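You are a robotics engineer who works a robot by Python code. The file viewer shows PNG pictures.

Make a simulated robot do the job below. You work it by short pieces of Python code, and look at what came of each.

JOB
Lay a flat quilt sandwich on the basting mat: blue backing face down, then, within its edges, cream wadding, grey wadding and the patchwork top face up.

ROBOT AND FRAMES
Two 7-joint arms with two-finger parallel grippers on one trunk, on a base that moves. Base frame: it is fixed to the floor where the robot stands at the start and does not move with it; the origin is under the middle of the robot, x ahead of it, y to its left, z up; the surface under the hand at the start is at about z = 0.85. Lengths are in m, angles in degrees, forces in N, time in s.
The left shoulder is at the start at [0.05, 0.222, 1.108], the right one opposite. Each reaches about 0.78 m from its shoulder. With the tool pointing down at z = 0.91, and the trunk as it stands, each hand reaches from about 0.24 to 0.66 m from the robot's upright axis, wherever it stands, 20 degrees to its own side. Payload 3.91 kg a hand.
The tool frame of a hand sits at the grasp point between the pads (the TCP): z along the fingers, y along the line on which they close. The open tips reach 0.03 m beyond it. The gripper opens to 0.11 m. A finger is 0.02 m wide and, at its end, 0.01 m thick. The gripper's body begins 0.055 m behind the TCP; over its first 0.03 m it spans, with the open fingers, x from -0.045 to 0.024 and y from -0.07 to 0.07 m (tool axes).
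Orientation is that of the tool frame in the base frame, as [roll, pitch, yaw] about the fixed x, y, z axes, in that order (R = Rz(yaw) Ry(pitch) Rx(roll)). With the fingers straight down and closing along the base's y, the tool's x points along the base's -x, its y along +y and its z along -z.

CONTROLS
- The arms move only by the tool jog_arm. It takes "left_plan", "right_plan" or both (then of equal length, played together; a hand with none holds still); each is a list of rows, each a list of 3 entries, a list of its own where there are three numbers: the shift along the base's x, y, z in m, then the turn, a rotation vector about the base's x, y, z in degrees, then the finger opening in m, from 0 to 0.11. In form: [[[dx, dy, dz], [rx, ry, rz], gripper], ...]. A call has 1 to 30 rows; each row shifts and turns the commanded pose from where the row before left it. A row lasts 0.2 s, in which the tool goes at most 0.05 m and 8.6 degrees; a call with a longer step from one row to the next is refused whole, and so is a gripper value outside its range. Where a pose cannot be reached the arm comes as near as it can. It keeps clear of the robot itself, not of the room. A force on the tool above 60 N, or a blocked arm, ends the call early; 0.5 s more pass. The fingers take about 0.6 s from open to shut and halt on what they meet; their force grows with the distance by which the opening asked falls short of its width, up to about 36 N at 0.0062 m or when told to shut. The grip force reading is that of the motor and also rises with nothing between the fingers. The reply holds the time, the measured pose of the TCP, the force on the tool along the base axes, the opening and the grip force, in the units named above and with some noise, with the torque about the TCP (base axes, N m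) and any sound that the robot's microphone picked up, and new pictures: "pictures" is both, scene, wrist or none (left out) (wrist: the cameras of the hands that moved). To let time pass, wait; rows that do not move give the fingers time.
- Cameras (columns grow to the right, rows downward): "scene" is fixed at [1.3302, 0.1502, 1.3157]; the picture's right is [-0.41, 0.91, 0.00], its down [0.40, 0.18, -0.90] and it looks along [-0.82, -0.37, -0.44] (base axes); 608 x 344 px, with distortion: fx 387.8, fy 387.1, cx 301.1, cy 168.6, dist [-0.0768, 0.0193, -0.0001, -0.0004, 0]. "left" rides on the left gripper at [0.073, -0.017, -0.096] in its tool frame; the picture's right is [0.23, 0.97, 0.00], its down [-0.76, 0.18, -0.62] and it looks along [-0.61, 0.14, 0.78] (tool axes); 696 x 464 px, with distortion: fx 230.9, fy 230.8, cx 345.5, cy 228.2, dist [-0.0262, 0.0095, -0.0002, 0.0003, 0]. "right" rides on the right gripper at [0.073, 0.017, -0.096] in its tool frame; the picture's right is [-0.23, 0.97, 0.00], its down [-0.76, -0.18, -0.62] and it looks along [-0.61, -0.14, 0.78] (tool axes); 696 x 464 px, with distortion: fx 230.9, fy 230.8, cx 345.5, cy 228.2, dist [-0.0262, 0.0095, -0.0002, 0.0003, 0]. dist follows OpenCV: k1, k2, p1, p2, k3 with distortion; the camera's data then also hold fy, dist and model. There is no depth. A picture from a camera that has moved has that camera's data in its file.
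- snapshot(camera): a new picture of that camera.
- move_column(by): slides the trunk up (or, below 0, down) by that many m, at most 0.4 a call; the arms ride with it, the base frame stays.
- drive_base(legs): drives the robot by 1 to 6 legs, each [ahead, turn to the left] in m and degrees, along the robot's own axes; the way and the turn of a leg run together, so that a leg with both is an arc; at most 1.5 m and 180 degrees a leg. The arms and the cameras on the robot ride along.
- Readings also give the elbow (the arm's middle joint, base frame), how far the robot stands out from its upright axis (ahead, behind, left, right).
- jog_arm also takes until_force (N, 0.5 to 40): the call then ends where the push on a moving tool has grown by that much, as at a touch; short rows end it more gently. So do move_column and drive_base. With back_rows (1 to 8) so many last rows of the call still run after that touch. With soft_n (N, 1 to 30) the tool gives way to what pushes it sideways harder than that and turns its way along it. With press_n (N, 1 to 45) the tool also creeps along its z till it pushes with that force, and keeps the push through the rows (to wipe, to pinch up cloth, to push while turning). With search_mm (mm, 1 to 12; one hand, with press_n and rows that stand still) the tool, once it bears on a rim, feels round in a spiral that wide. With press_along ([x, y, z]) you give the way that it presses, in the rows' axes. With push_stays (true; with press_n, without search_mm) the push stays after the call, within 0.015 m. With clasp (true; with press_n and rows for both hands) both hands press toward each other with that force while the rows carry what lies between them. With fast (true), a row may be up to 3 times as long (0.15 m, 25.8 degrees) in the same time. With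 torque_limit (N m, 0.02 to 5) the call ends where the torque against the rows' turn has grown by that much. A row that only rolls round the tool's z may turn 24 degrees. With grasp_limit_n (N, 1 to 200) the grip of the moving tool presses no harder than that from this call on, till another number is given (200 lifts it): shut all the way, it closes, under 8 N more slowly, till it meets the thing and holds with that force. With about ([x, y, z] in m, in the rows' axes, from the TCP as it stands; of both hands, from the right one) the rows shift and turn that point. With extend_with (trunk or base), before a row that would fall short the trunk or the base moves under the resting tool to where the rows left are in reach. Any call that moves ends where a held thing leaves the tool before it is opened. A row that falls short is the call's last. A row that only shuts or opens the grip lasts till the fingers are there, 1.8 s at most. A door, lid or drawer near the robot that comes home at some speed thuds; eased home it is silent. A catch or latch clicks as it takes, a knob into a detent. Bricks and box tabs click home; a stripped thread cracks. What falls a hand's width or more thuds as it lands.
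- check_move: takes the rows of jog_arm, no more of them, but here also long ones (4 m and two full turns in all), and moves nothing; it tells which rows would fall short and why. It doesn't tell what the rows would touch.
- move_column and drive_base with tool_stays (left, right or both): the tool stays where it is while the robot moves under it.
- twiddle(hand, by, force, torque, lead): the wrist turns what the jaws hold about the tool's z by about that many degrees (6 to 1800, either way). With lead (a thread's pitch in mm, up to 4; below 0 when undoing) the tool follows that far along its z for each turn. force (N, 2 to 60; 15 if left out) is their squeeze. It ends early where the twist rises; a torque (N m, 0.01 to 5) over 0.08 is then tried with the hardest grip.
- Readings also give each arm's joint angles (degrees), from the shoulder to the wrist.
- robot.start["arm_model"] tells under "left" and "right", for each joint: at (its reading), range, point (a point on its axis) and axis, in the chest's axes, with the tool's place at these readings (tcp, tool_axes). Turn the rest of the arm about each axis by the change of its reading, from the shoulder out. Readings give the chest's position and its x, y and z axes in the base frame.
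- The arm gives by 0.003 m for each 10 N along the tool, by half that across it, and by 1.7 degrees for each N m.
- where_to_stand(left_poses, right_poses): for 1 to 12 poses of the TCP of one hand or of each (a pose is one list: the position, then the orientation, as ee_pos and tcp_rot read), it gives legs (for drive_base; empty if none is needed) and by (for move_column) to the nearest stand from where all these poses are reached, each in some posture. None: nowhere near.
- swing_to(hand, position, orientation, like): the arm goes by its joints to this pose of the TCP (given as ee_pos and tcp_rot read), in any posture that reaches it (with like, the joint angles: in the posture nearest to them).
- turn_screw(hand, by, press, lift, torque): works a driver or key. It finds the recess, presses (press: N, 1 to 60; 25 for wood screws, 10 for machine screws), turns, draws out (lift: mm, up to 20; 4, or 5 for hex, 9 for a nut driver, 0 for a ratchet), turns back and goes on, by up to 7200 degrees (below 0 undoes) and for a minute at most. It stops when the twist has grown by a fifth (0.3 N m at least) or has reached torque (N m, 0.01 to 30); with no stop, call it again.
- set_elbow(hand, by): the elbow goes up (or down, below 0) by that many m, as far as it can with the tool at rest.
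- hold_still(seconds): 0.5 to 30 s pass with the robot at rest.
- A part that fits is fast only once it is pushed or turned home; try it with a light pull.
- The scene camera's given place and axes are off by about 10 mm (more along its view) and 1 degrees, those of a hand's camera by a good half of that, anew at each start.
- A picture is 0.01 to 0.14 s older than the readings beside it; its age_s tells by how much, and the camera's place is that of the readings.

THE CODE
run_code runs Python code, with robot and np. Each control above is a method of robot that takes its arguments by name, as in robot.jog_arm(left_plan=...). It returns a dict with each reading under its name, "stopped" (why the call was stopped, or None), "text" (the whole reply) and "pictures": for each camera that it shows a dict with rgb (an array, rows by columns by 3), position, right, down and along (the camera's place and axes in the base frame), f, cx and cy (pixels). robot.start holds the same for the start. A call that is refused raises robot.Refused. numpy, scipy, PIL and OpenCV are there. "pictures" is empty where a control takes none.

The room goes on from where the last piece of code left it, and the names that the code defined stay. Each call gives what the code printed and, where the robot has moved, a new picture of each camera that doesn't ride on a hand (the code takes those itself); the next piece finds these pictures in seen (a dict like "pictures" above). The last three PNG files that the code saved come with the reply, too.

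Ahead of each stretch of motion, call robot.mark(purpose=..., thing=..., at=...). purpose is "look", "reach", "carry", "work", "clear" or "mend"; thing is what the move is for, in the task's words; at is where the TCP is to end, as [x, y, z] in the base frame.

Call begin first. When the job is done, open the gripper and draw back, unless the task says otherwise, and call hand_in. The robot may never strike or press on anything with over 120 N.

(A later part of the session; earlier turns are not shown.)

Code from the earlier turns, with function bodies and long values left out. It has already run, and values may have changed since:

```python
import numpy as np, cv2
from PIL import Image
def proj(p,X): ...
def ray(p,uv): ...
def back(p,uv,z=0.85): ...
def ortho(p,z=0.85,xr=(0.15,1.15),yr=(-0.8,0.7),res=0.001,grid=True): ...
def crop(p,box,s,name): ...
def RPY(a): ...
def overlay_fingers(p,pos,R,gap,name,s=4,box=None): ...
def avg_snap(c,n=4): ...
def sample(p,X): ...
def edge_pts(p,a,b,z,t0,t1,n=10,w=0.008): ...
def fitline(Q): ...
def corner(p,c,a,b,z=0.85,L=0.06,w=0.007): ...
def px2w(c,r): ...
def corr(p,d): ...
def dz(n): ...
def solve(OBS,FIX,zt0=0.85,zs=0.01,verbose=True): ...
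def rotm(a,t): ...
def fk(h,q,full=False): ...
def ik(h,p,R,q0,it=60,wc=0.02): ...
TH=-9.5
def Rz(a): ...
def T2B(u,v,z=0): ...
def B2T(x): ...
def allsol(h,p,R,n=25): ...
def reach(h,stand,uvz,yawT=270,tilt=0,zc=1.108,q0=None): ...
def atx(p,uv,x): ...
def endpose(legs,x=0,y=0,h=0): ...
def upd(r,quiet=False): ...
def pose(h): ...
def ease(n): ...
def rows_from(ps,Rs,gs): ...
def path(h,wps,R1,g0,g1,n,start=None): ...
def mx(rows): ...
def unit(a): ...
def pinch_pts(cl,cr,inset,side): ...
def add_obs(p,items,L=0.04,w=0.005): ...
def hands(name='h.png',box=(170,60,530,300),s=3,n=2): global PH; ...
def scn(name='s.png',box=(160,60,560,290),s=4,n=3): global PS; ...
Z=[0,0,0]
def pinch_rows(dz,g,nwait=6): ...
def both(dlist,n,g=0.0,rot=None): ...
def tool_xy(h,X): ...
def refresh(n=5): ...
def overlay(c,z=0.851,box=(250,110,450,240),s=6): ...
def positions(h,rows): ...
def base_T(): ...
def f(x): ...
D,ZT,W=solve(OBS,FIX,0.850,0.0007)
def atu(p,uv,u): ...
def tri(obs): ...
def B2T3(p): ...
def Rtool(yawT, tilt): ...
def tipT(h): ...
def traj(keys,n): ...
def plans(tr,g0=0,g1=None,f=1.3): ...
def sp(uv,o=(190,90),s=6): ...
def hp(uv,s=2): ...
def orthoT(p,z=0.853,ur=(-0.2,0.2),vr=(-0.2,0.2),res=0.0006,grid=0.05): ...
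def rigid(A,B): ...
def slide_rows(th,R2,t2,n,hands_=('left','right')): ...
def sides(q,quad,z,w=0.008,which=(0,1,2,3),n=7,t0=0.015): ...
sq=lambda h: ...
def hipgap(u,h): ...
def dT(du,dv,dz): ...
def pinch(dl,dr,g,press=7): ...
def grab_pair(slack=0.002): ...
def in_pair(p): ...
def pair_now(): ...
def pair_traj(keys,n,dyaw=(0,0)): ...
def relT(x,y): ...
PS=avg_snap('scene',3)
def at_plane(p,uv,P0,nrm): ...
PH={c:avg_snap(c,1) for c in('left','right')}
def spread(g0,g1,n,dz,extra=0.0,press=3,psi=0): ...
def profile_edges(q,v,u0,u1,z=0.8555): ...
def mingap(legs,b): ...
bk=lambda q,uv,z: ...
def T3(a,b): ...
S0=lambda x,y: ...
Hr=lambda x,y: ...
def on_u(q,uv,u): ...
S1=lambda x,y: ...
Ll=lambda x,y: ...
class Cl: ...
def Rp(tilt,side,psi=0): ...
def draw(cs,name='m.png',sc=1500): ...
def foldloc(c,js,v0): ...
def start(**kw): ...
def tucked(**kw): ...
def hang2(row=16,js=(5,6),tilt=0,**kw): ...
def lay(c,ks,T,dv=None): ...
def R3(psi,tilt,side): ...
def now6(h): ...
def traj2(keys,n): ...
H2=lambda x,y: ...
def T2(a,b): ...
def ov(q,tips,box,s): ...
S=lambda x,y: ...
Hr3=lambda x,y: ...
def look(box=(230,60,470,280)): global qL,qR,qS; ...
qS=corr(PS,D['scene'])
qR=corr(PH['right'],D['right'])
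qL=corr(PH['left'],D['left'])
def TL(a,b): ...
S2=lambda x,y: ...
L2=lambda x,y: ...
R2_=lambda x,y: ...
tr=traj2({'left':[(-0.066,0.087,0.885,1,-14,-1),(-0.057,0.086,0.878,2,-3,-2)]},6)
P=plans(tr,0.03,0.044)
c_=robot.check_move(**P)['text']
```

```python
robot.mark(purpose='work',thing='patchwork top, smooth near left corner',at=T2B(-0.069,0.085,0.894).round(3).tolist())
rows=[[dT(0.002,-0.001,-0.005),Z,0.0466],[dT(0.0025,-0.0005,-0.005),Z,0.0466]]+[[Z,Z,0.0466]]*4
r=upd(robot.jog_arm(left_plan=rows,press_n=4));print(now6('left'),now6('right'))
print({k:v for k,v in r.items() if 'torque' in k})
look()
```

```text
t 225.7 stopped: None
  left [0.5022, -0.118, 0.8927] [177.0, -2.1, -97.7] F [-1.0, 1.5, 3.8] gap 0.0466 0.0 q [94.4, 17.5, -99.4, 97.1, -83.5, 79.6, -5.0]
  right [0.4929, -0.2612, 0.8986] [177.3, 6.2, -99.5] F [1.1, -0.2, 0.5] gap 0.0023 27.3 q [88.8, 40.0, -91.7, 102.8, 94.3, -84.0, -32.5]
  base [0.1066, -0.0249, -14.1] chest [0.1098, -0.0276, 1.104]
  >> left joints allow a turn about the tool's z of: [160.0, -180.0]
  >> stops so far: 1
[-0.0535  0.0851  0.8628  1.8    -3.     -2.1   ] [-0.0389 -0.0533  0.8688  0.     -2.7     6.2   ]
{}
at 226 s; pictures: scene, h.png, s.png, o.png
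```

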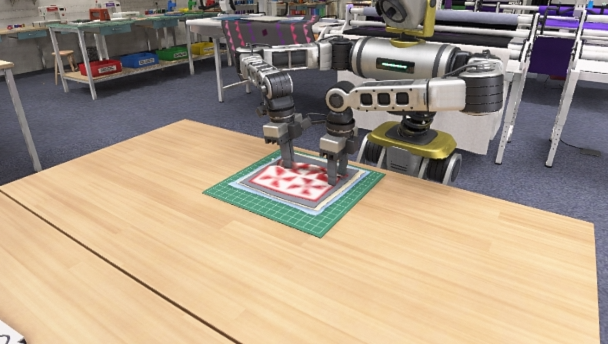

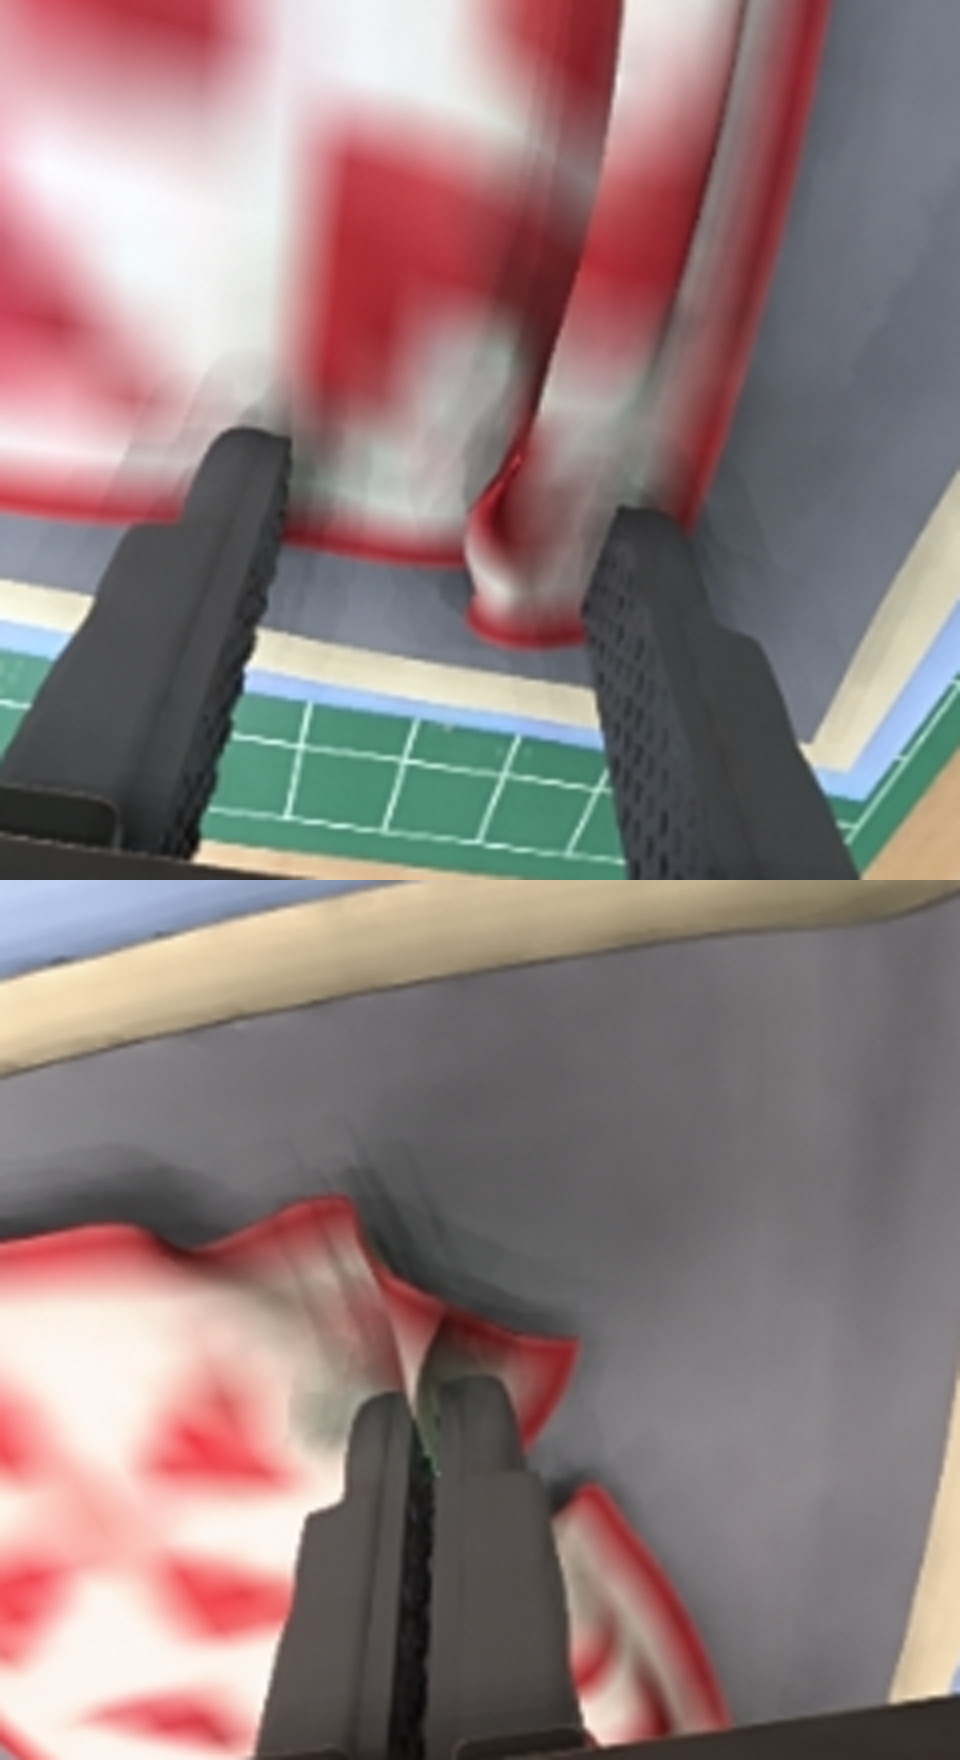

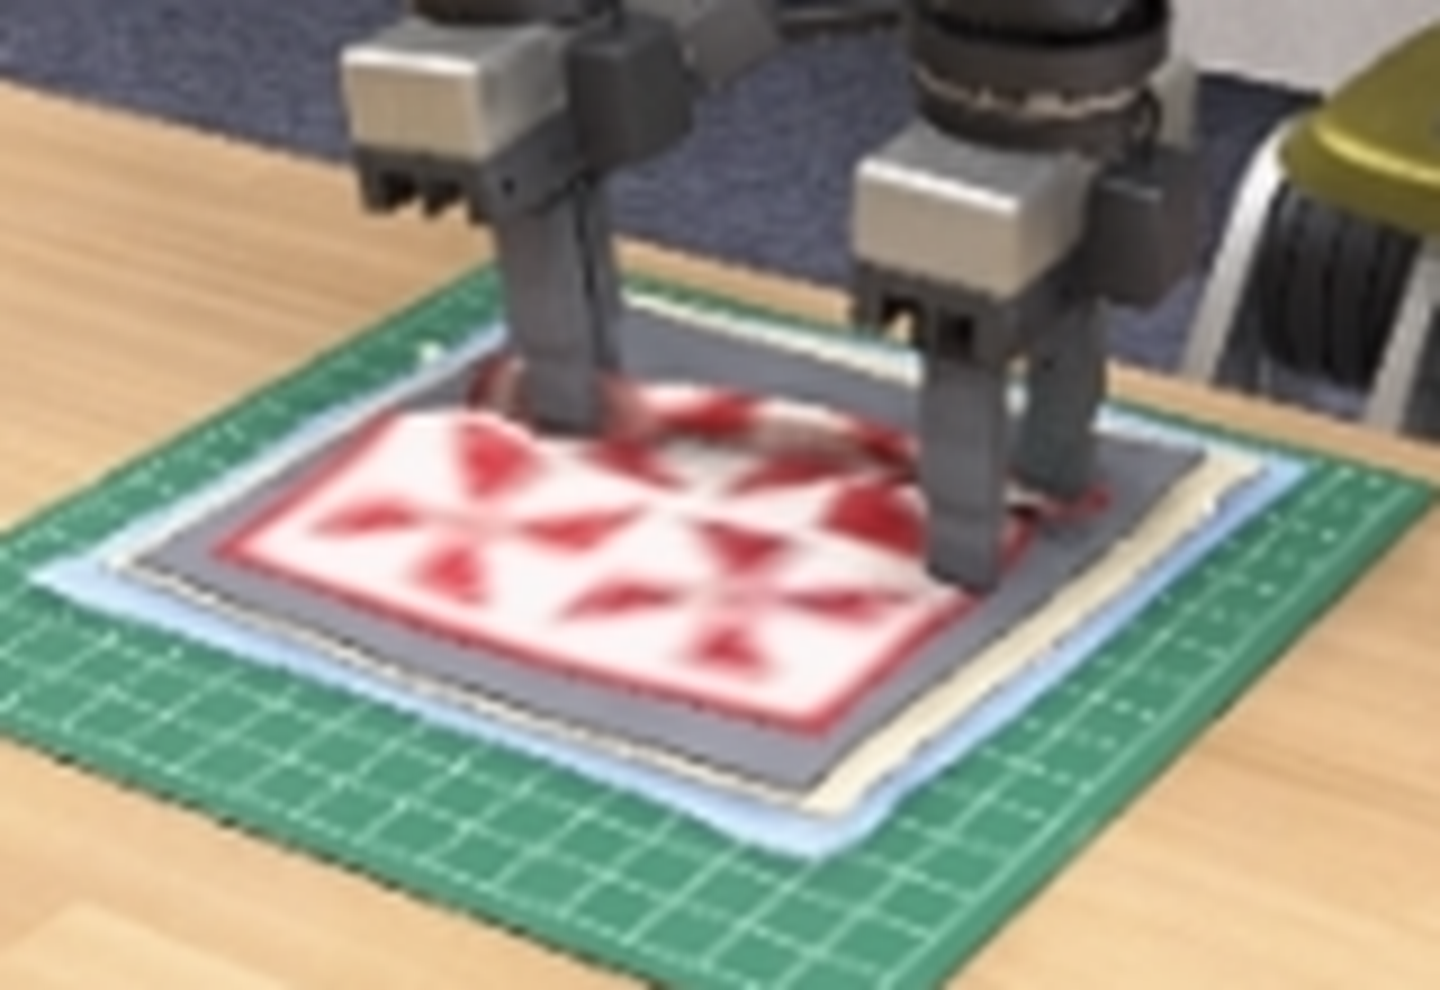

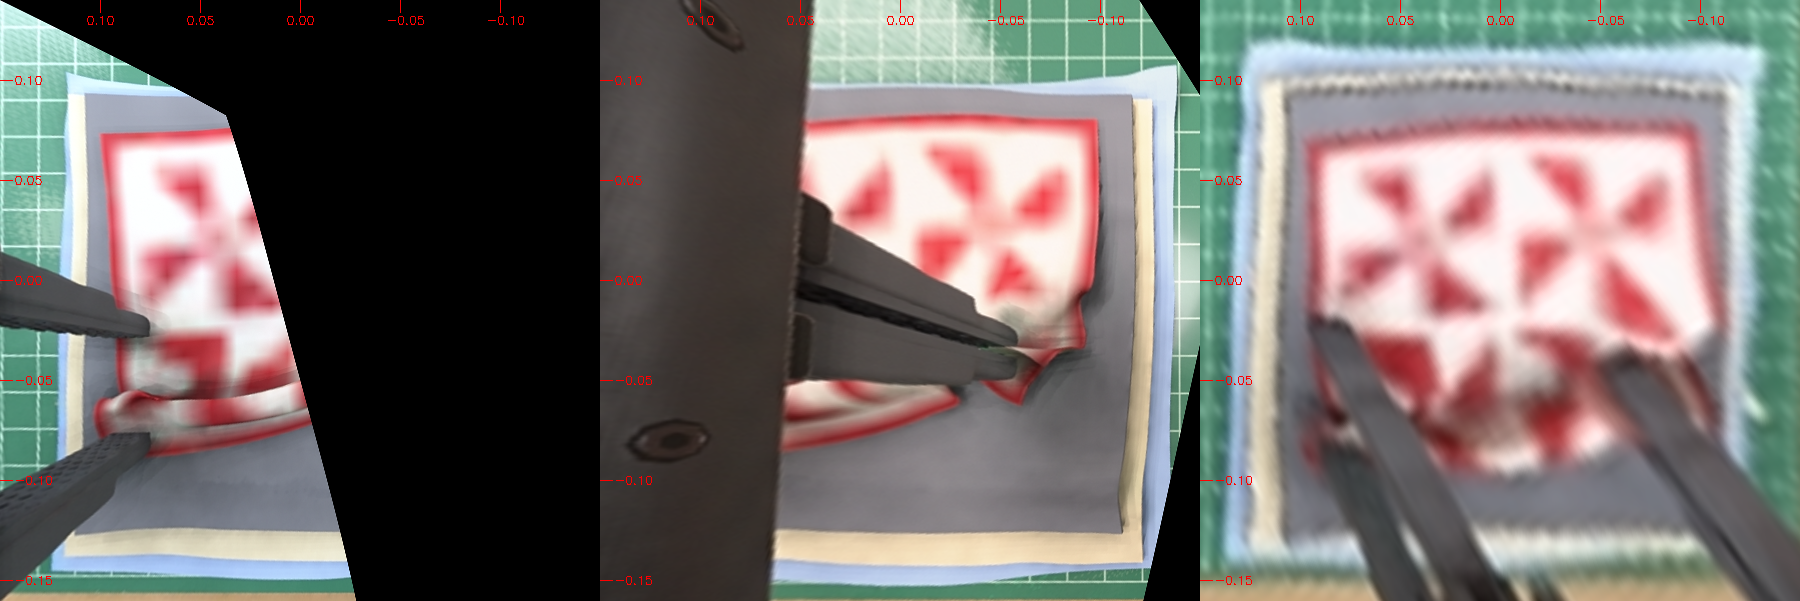

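```python
print([k for k in r.keys()]);print(r['text'][:900])
def spread1(h,g0,g1,n,dtilt,press,psi=0):
    st=(g1-g0)/n;d=(Rz(TH+psi)@np.array([-st/2,0,0])).round(5).tolist();rv=(Rz(TH+psi)@np.array([0,-dtilt/n,0])).round(3).tolist()
    rows=[[Z,Z,g0]]+[[d,rv,float(round(g0+st*(i+1),4))] for i in range(n)]+[[Z,Z,g1]]
    return upd(robot.jog_arm(**{h+'_plan':rows},press_n=press))
r=spread1('left',0.0466,0.0666,5,0.9,4,psi=2);print(now6('left'),now6('right'))
look(box=(200,60,500,280))
```

```text
['stopped', 'text', 'clock', 'left_ee_pos', 'left_tcp_rot', 'left_contact_force', 'left_mean force', 'left_moment', 'left_finger_gap', 'left_finger_force', 'left_joint angles', 'left_elbow', 'right_ee_pos', 'right_tcp_rot', 'right_contact_force', 'right_mean force', 'right_moment', 'right_finger_gap', 'right_finger_force', 'right_joint angles', 'right_elbow', "left joints allow a turn about the tool's z of", 'trunk travel left (down, up)', 'robot x, y, heading', 'stands out', 'chest position', 'chest axes', 'stops so far', 'pictures']
clock: 225.7
left_ee_pos: [0.5022, -0.118, 0.8927]
left_tcp_rot: [177.0, -2.1, -97.7]
left_contact_force: [-1.0, 1.5, 3.8]
left_mean force: [-0.09, 0.66, 2.26]
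left_moment: [0.03, -0.11, 0.04]
left_finger_gap: 0.0466
left_finger_force: 0.0
left_joint angles: [94.4, 17.5, -99.4, 97.1, -83.5, 79.6, -5.0]
left_elbow: [0.5103, 0.1714, 1.1225]
right_ee_pos: [0.4929, -0.2612, 0.8986]
right_tcp_rot: [177.3, 6.2, -99.5]
right_contact_force: [1.1, -0.2, 0.5]
right_mean force: [0.17, 0.08, 1.05]
right_moment: [0.02, 0.03, 0.0]
right_finger_gap: 0.0023
right_finger_force: 27.3
right_joint angles: [88.8, 40.0, -91.7, 102.8, 94.3, -84.0, -32.5]
right_elbow: [0.2922, -0.4849, 1.0997]
left joints allow a turn about the tool's z of: [160.0, -180.0]
trunk travel left (down, up): [-0.35, 0.133]
robot x, y, heading: [0.1066, -0.0249, -14.1]
stands out: [0.492, 0.293, 0.35, 0.459]
chest position: [0.1098, -
t 227.4 stopped: None
  left [0.4948, -0.1174, 0.8913] [178.1, -2.3, -97.7] F [2.0, -0.6, 3.8] gap 0.0665 0.6 q [94.7, 17.8, -99.7, 99.8, -84.8, 78.9, -2.5]
  right [0.493, -0.2613, 0.8985] [177.3, 6.2, -99.5] F [-0.5, -0.1, 1.6] gap 0.0023 26.8 q [88.8, 40.0, -91.7, 102.8, 94.3, -84.0, -32.5]
  base [0.1066, -0.0249, -14.1] chest [0.11, -0.0277, 1.1039]
  >> left joints allow a turn about the tool's z of: [170.0, -200.0]
  >> stops so far: 1
[-0.0603  0.0843  0.8613  1.8    -1.9    -2.3   ] [-0.0388 -0.0534  0.8687  0.     -2.7     6.2   ]
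at 227 s; pictures: scene, h.png, s.png, o.png
```

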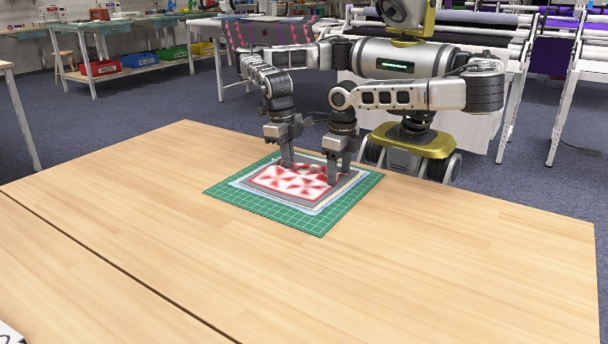

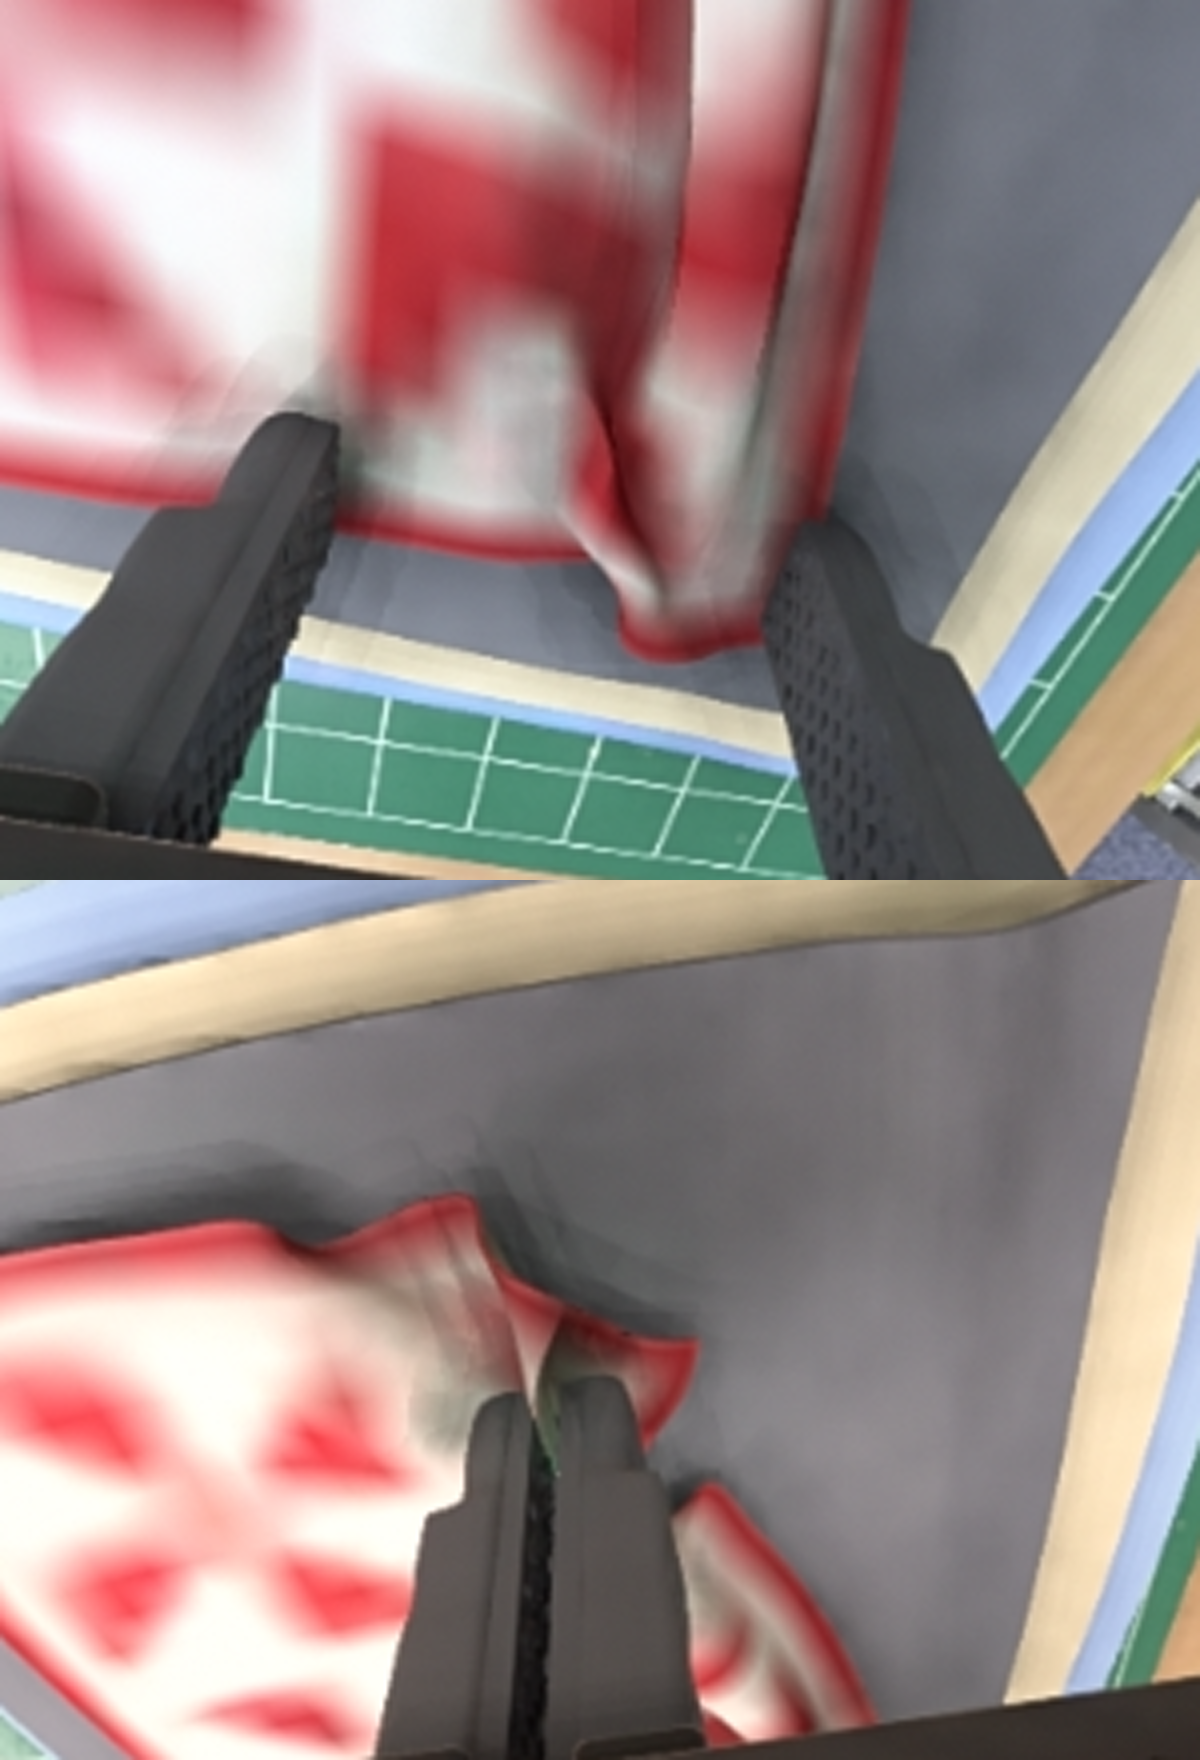

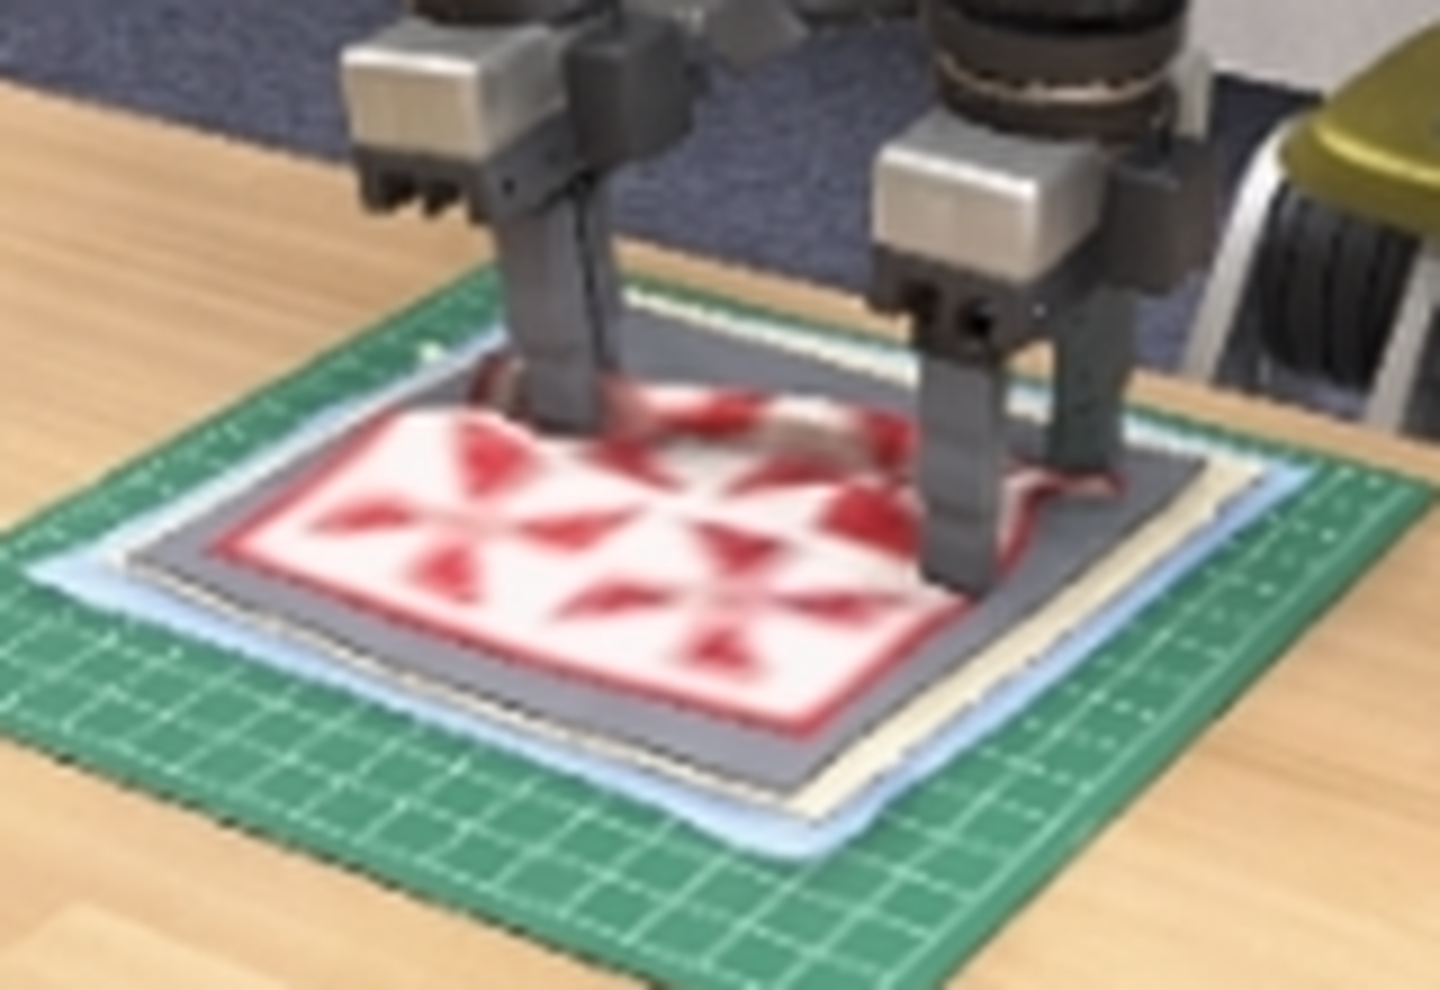

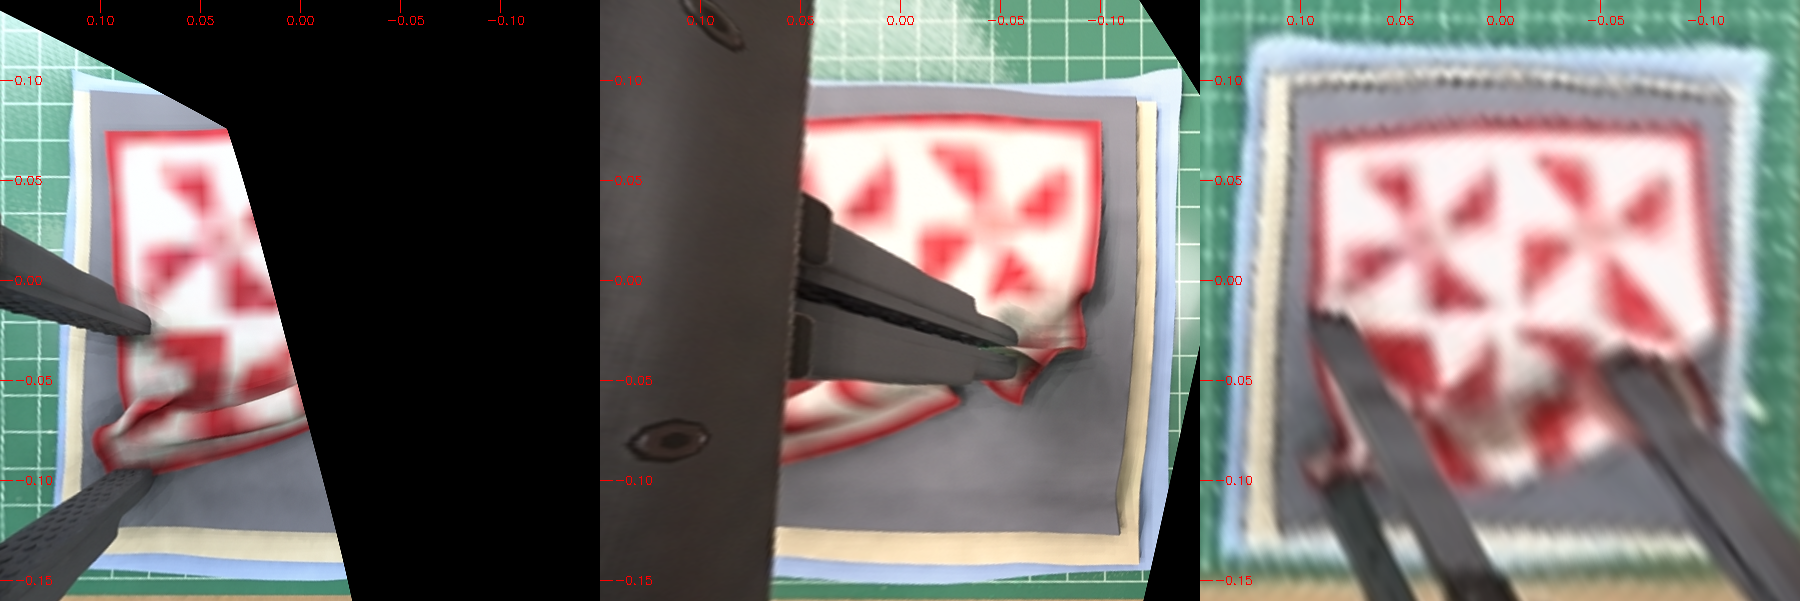

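```python
print(r['left_moment'],r['left_contact_force'],r.get('left_mean force'))
hands(n=4);qL=corr(PH['left'],D['left']);qR=corr(PH['right'],D['right'])
Image.fromarray(overlay('left',0.863,box=(310,110,450,250),s=8)).save('h.png')
scn(box=(315,155,365,190),s=26,n=8)
```

```text
[-0.07, -0.15, -0.05] [2.0, -0.6, 3.8] None
at 227 s; pictures: h.png, s.png
```

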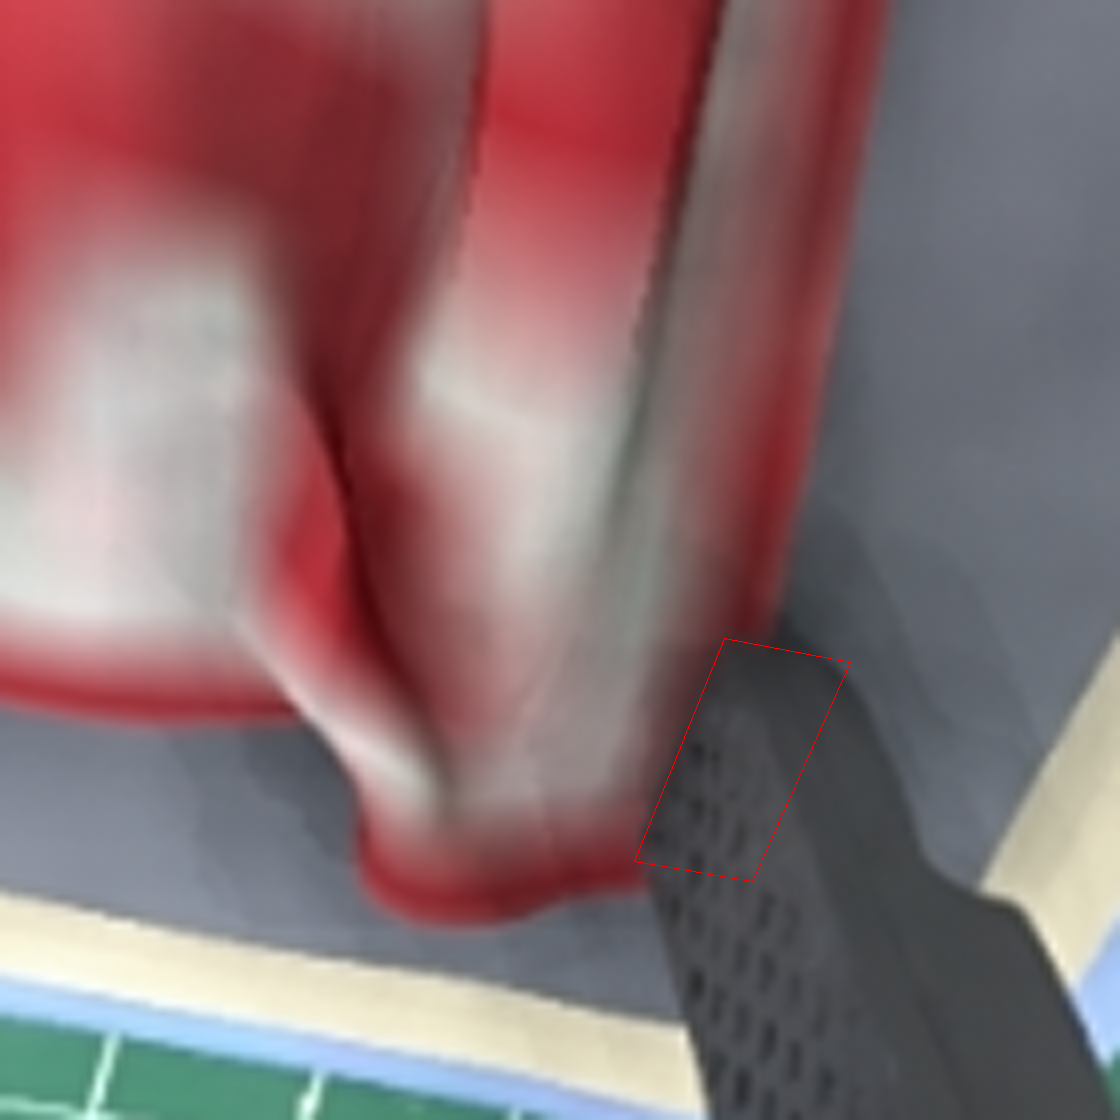

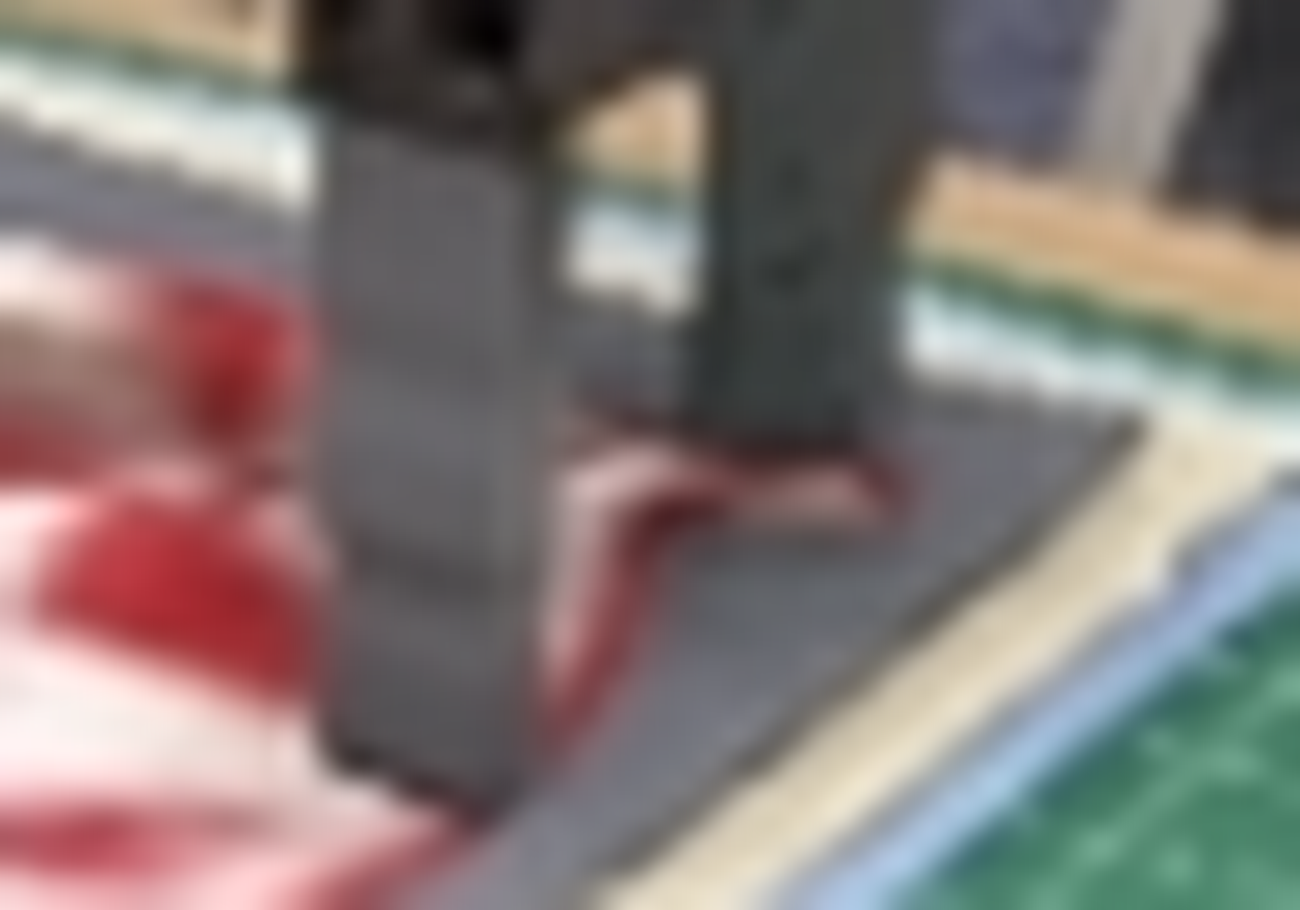

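```python
def spread1(h,g0,g1,n,dtilt,press,psi=0,pre=0.0,extra=0.0):
    st=(g1-g0)/n;d=(Rz(TH+psi)@np.array([-st/2-extra/n,0,0])).round(5).tolist();rv=lambda a:(Rz(TH+psi)@np.array([0,-a,0])).round(3).tolist()
    rows=[[Z,rv(pre),g0],[Z,Z,g0]]+[[d,rv(dtilt/n),float(round(g0+st*(i+1),4))] for i in range(n)]+[[Z,Z,g1]]*2
    r=upd(robot.jog_arm(**{h+'_plan':rows},press_n=press));print(r[h+'_moment'],r.get(h+'_mean force'));return r
r=spread1('left',0.0666,0.0846,5,0.4,4,psi=2,pre=0.8,extra=0.001);print(now6('left'),now6('right'))
look(box=(200,60,500,280))
```

```text
t 229.8 stopped: None
  left [0.4834, -0.1161, 0.8902] [179.2, -2.2, -97.7] F [0.2, -0.2, 4.3] gap 0.0842 0.0 q [95.1, 17.9, -100.0, 102.9, -86.3, 78.6, 0.7]
  right [0.493, -0.2613, 0.8985] [177.3, 6.2, -99.5] F [0.2, -0.2, 1.1] gap 0.0023 27.5 q [88.8, 40.0, -91.7, 102.8, 94.3, -84.0, -32.5]
  base [0.1066, -0.0249, -14.1] chest [0.1099, -0.0277, 1.1039]
  >> left joints allow a turn about the tool's z of: [170.0, -170.0]
  >> stops so far: 1
[-0.05, -0.16, -0.01] [0.58, -0.44, 3.12]
[-0.0712  0.0838  0.8602  1.8    -0.8    -2.2   ] [-0.0388 -0.0534  0.8687  0.     -2.7     6.2   ]
at 230 s; pictures: scene, h.png, s.png, o.png
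```

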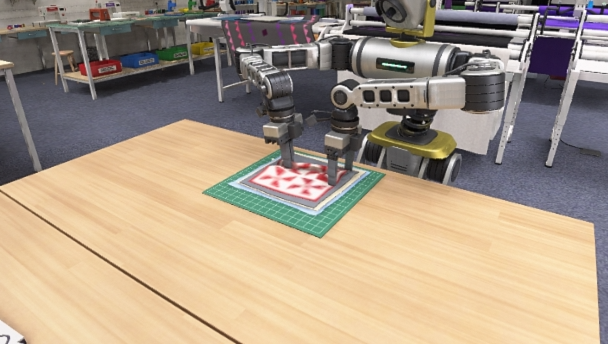

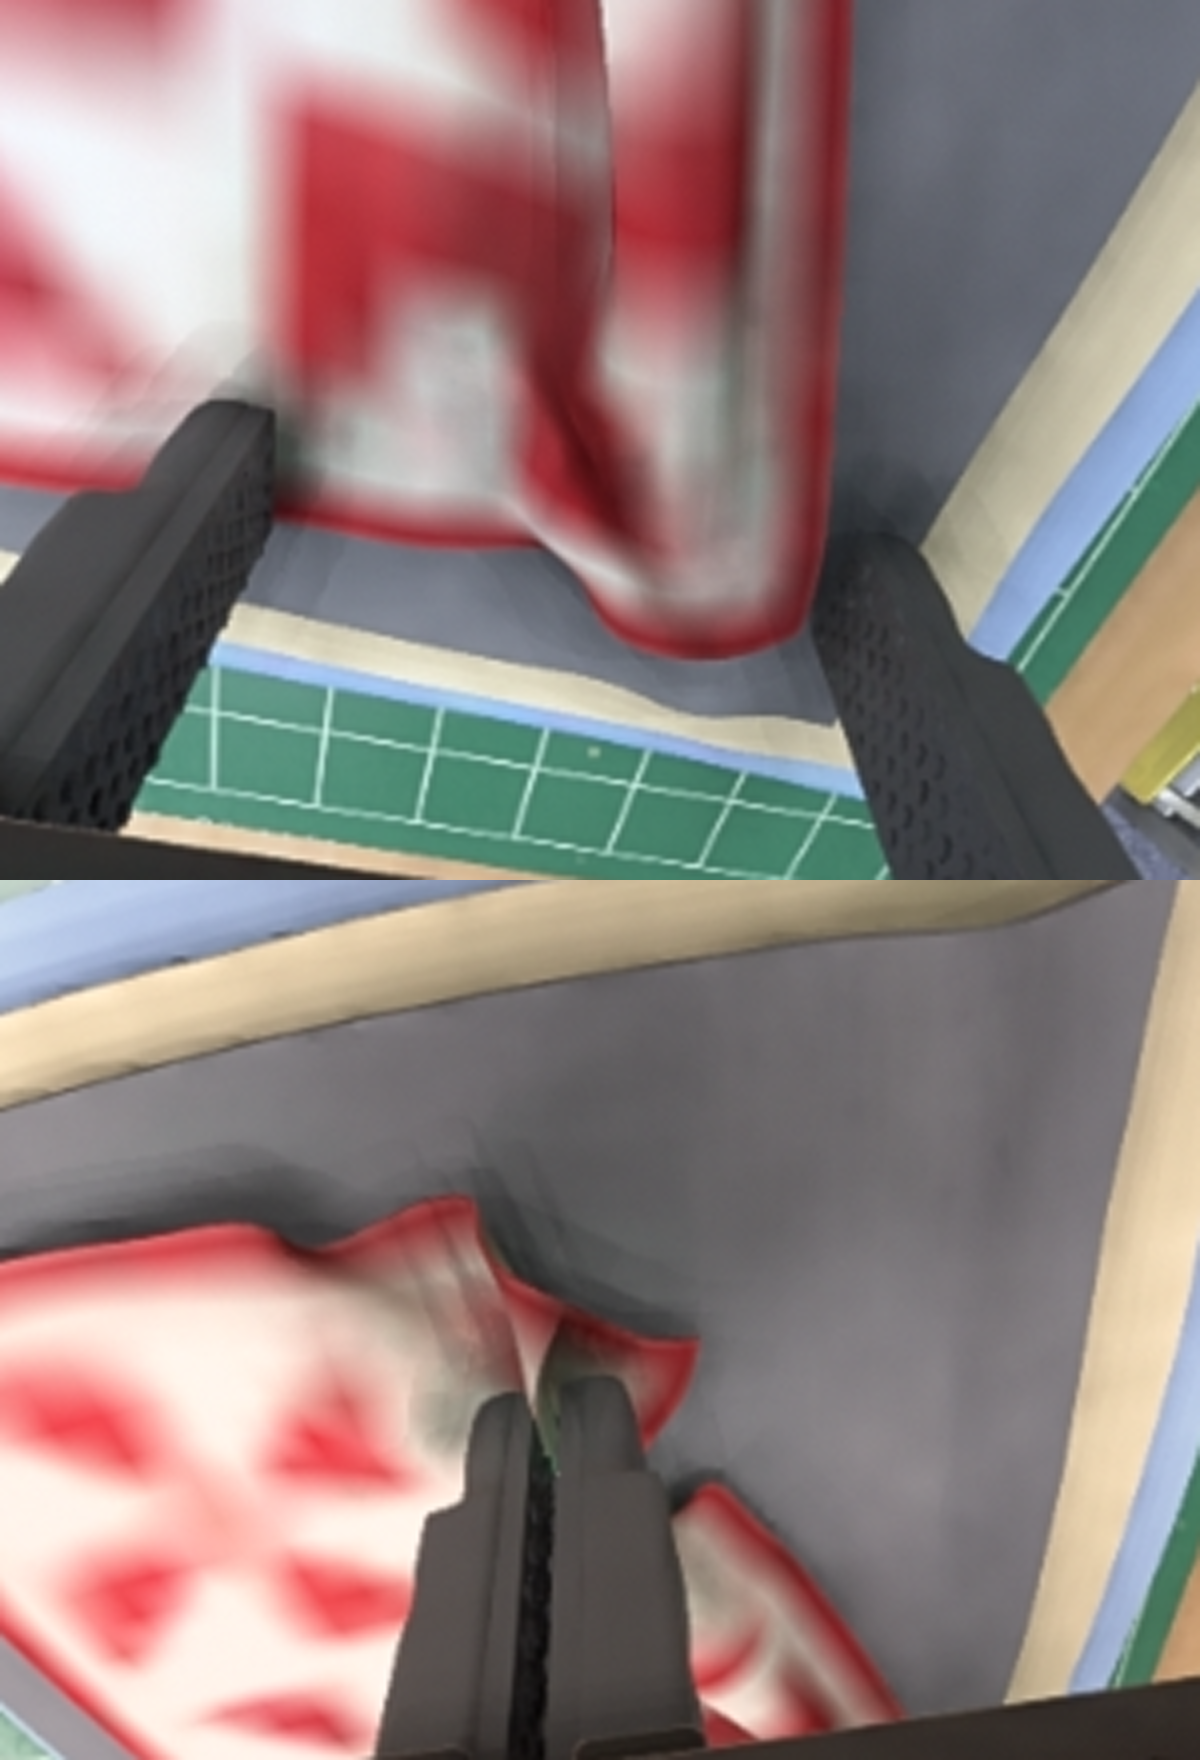

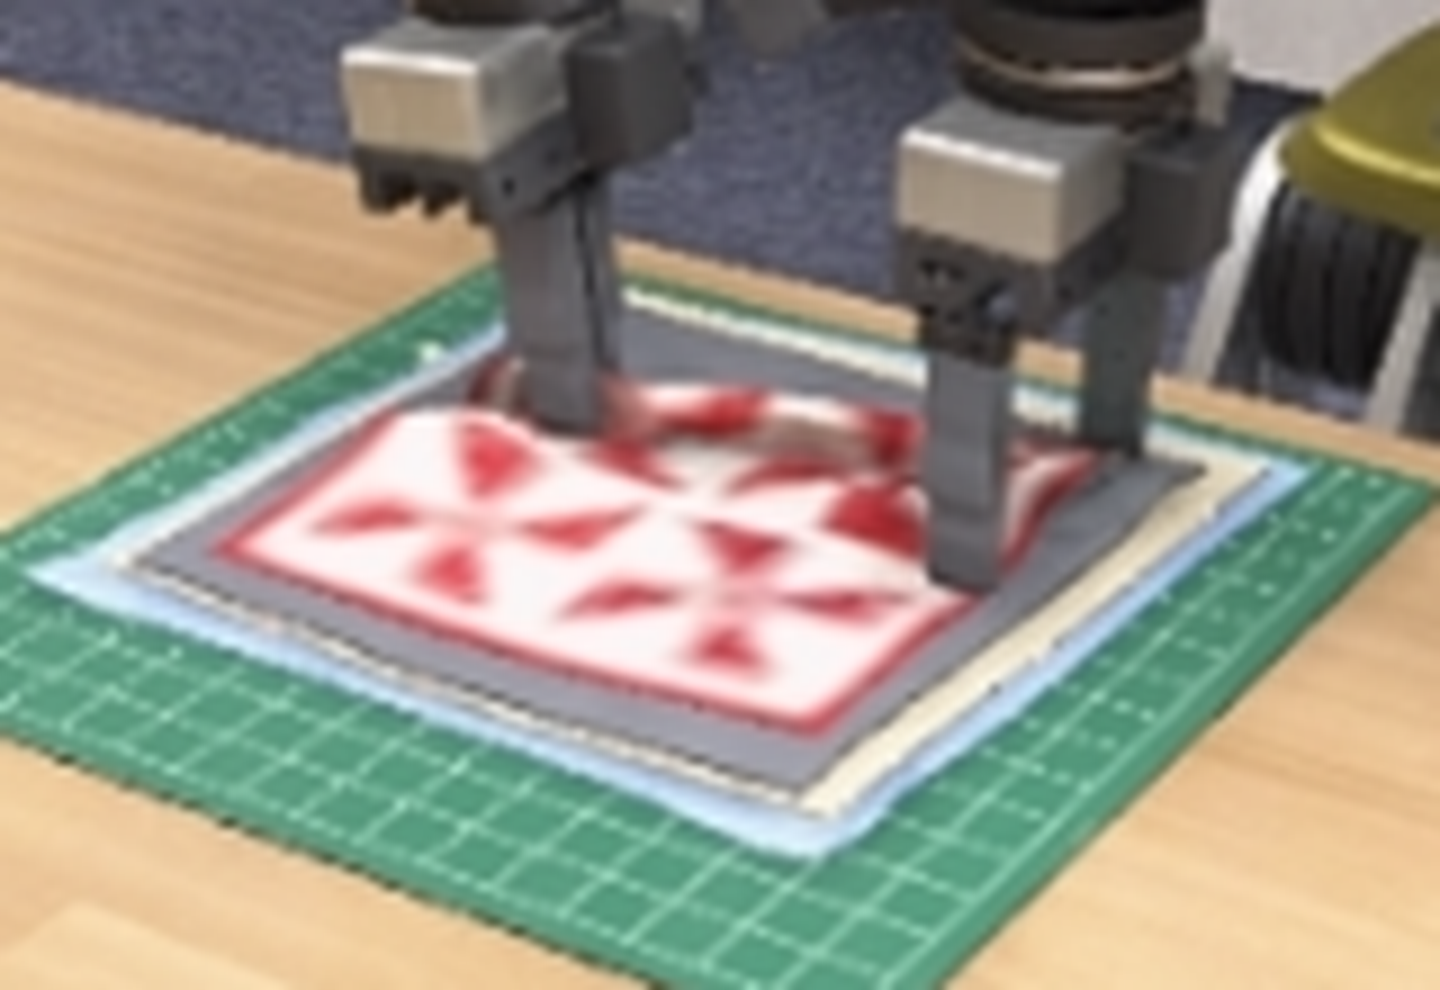

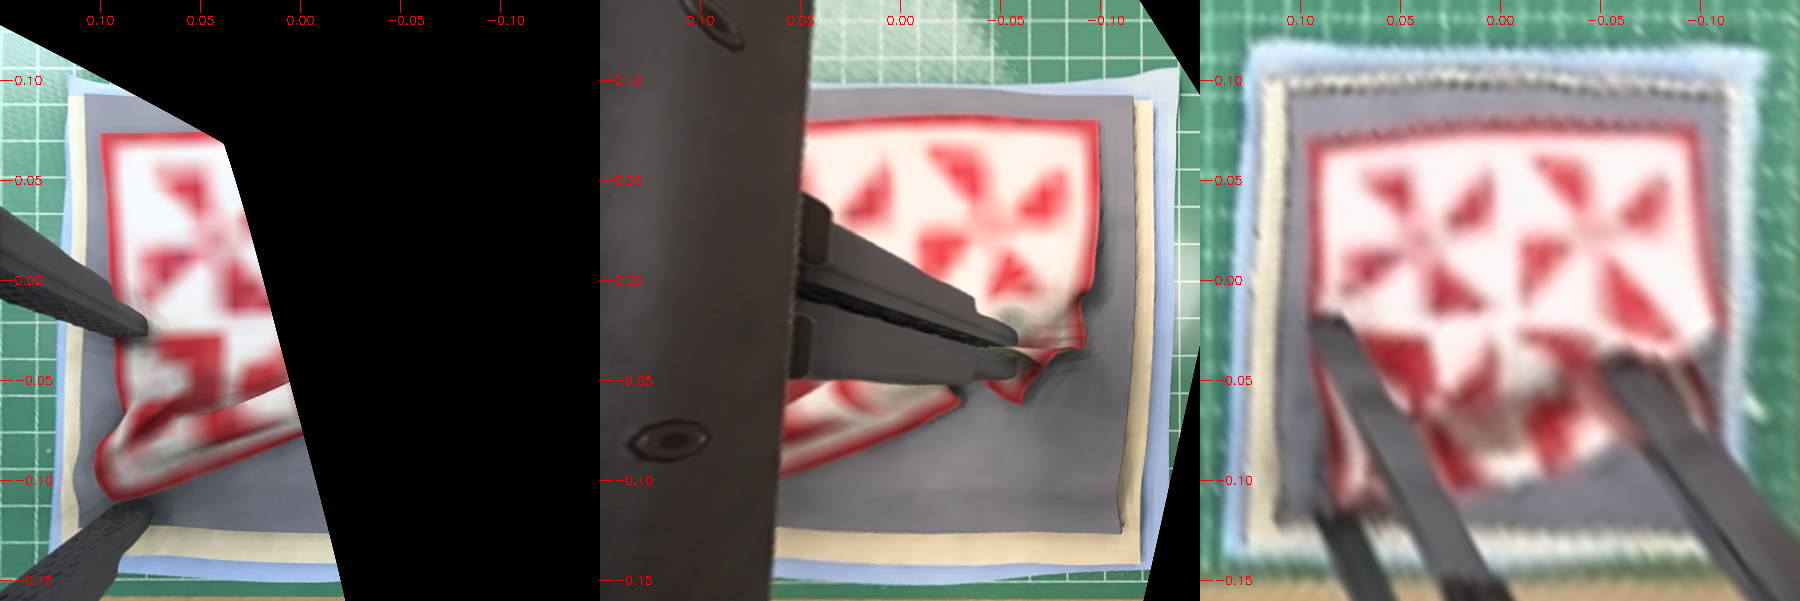

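```python
l=now6('left')
tr=traj2({'left':[(l[0],l[1],0.875,2,-1,-3),(-0.05,0.085,0.900,1,0,-8),(0.02,0.05,0.900,0,0,-17),(0.042,0.027,0.876,0,0,-18)]},11)
P=plans(tr,0.084,0.05)
for i in(0,1): P['left_plan'][i][2]=0.084
c_=robot.check_move(**P)['text'];print(c_[:900],mx(P['left_plan']))
if c_.startswith('every'):
    robot.mark(purpose='reach',thing='quilt sandwich, hold down',at=T2B(0.042,0.034,0.895).round(3).tolist())
    r=upd(robot.jog_arm(**P));print(now6('left'),now6('right'))
    look(box=(200,60,500,280))
```

```text
every row is in reach (np.float64(0.0195), np.float64(2.91))
t 232.6 stopped: None
  left [0.5863, -0.1818, 0.9036] [179.6, -17.7, -99.5] F [0.0, -0.5, 0.0] gap 0.0498 0.0 q [89.0, 13.0, -92.3, 75.0, -82.6, 71.4, -24.7]
  right [0.4931, -0.2613, 0.8985] [177.3, 6.2, -99.5] F [0.7, 0.7, 0.8] gap 0.0023 27.0 q [88.8, 40.0, -91.7, 102.8, 94.3, -84.0, -32.5]
  base [0.1066, -0.0249, -14.1] chest [0.1101, -0.0277, 1.1039]
  >> left joints allow a turn about the tool's z of: [140.0, -200.0]
  >> stops so far: 1
[  0.0413   0.028    0.875    0.      -0.4    -17.7   ] [-0.0387 -0.0534  0.8687  0.     -2.7     6.2   ]
at 233 s; pictures: scene, h.png, s.png, o.png
```

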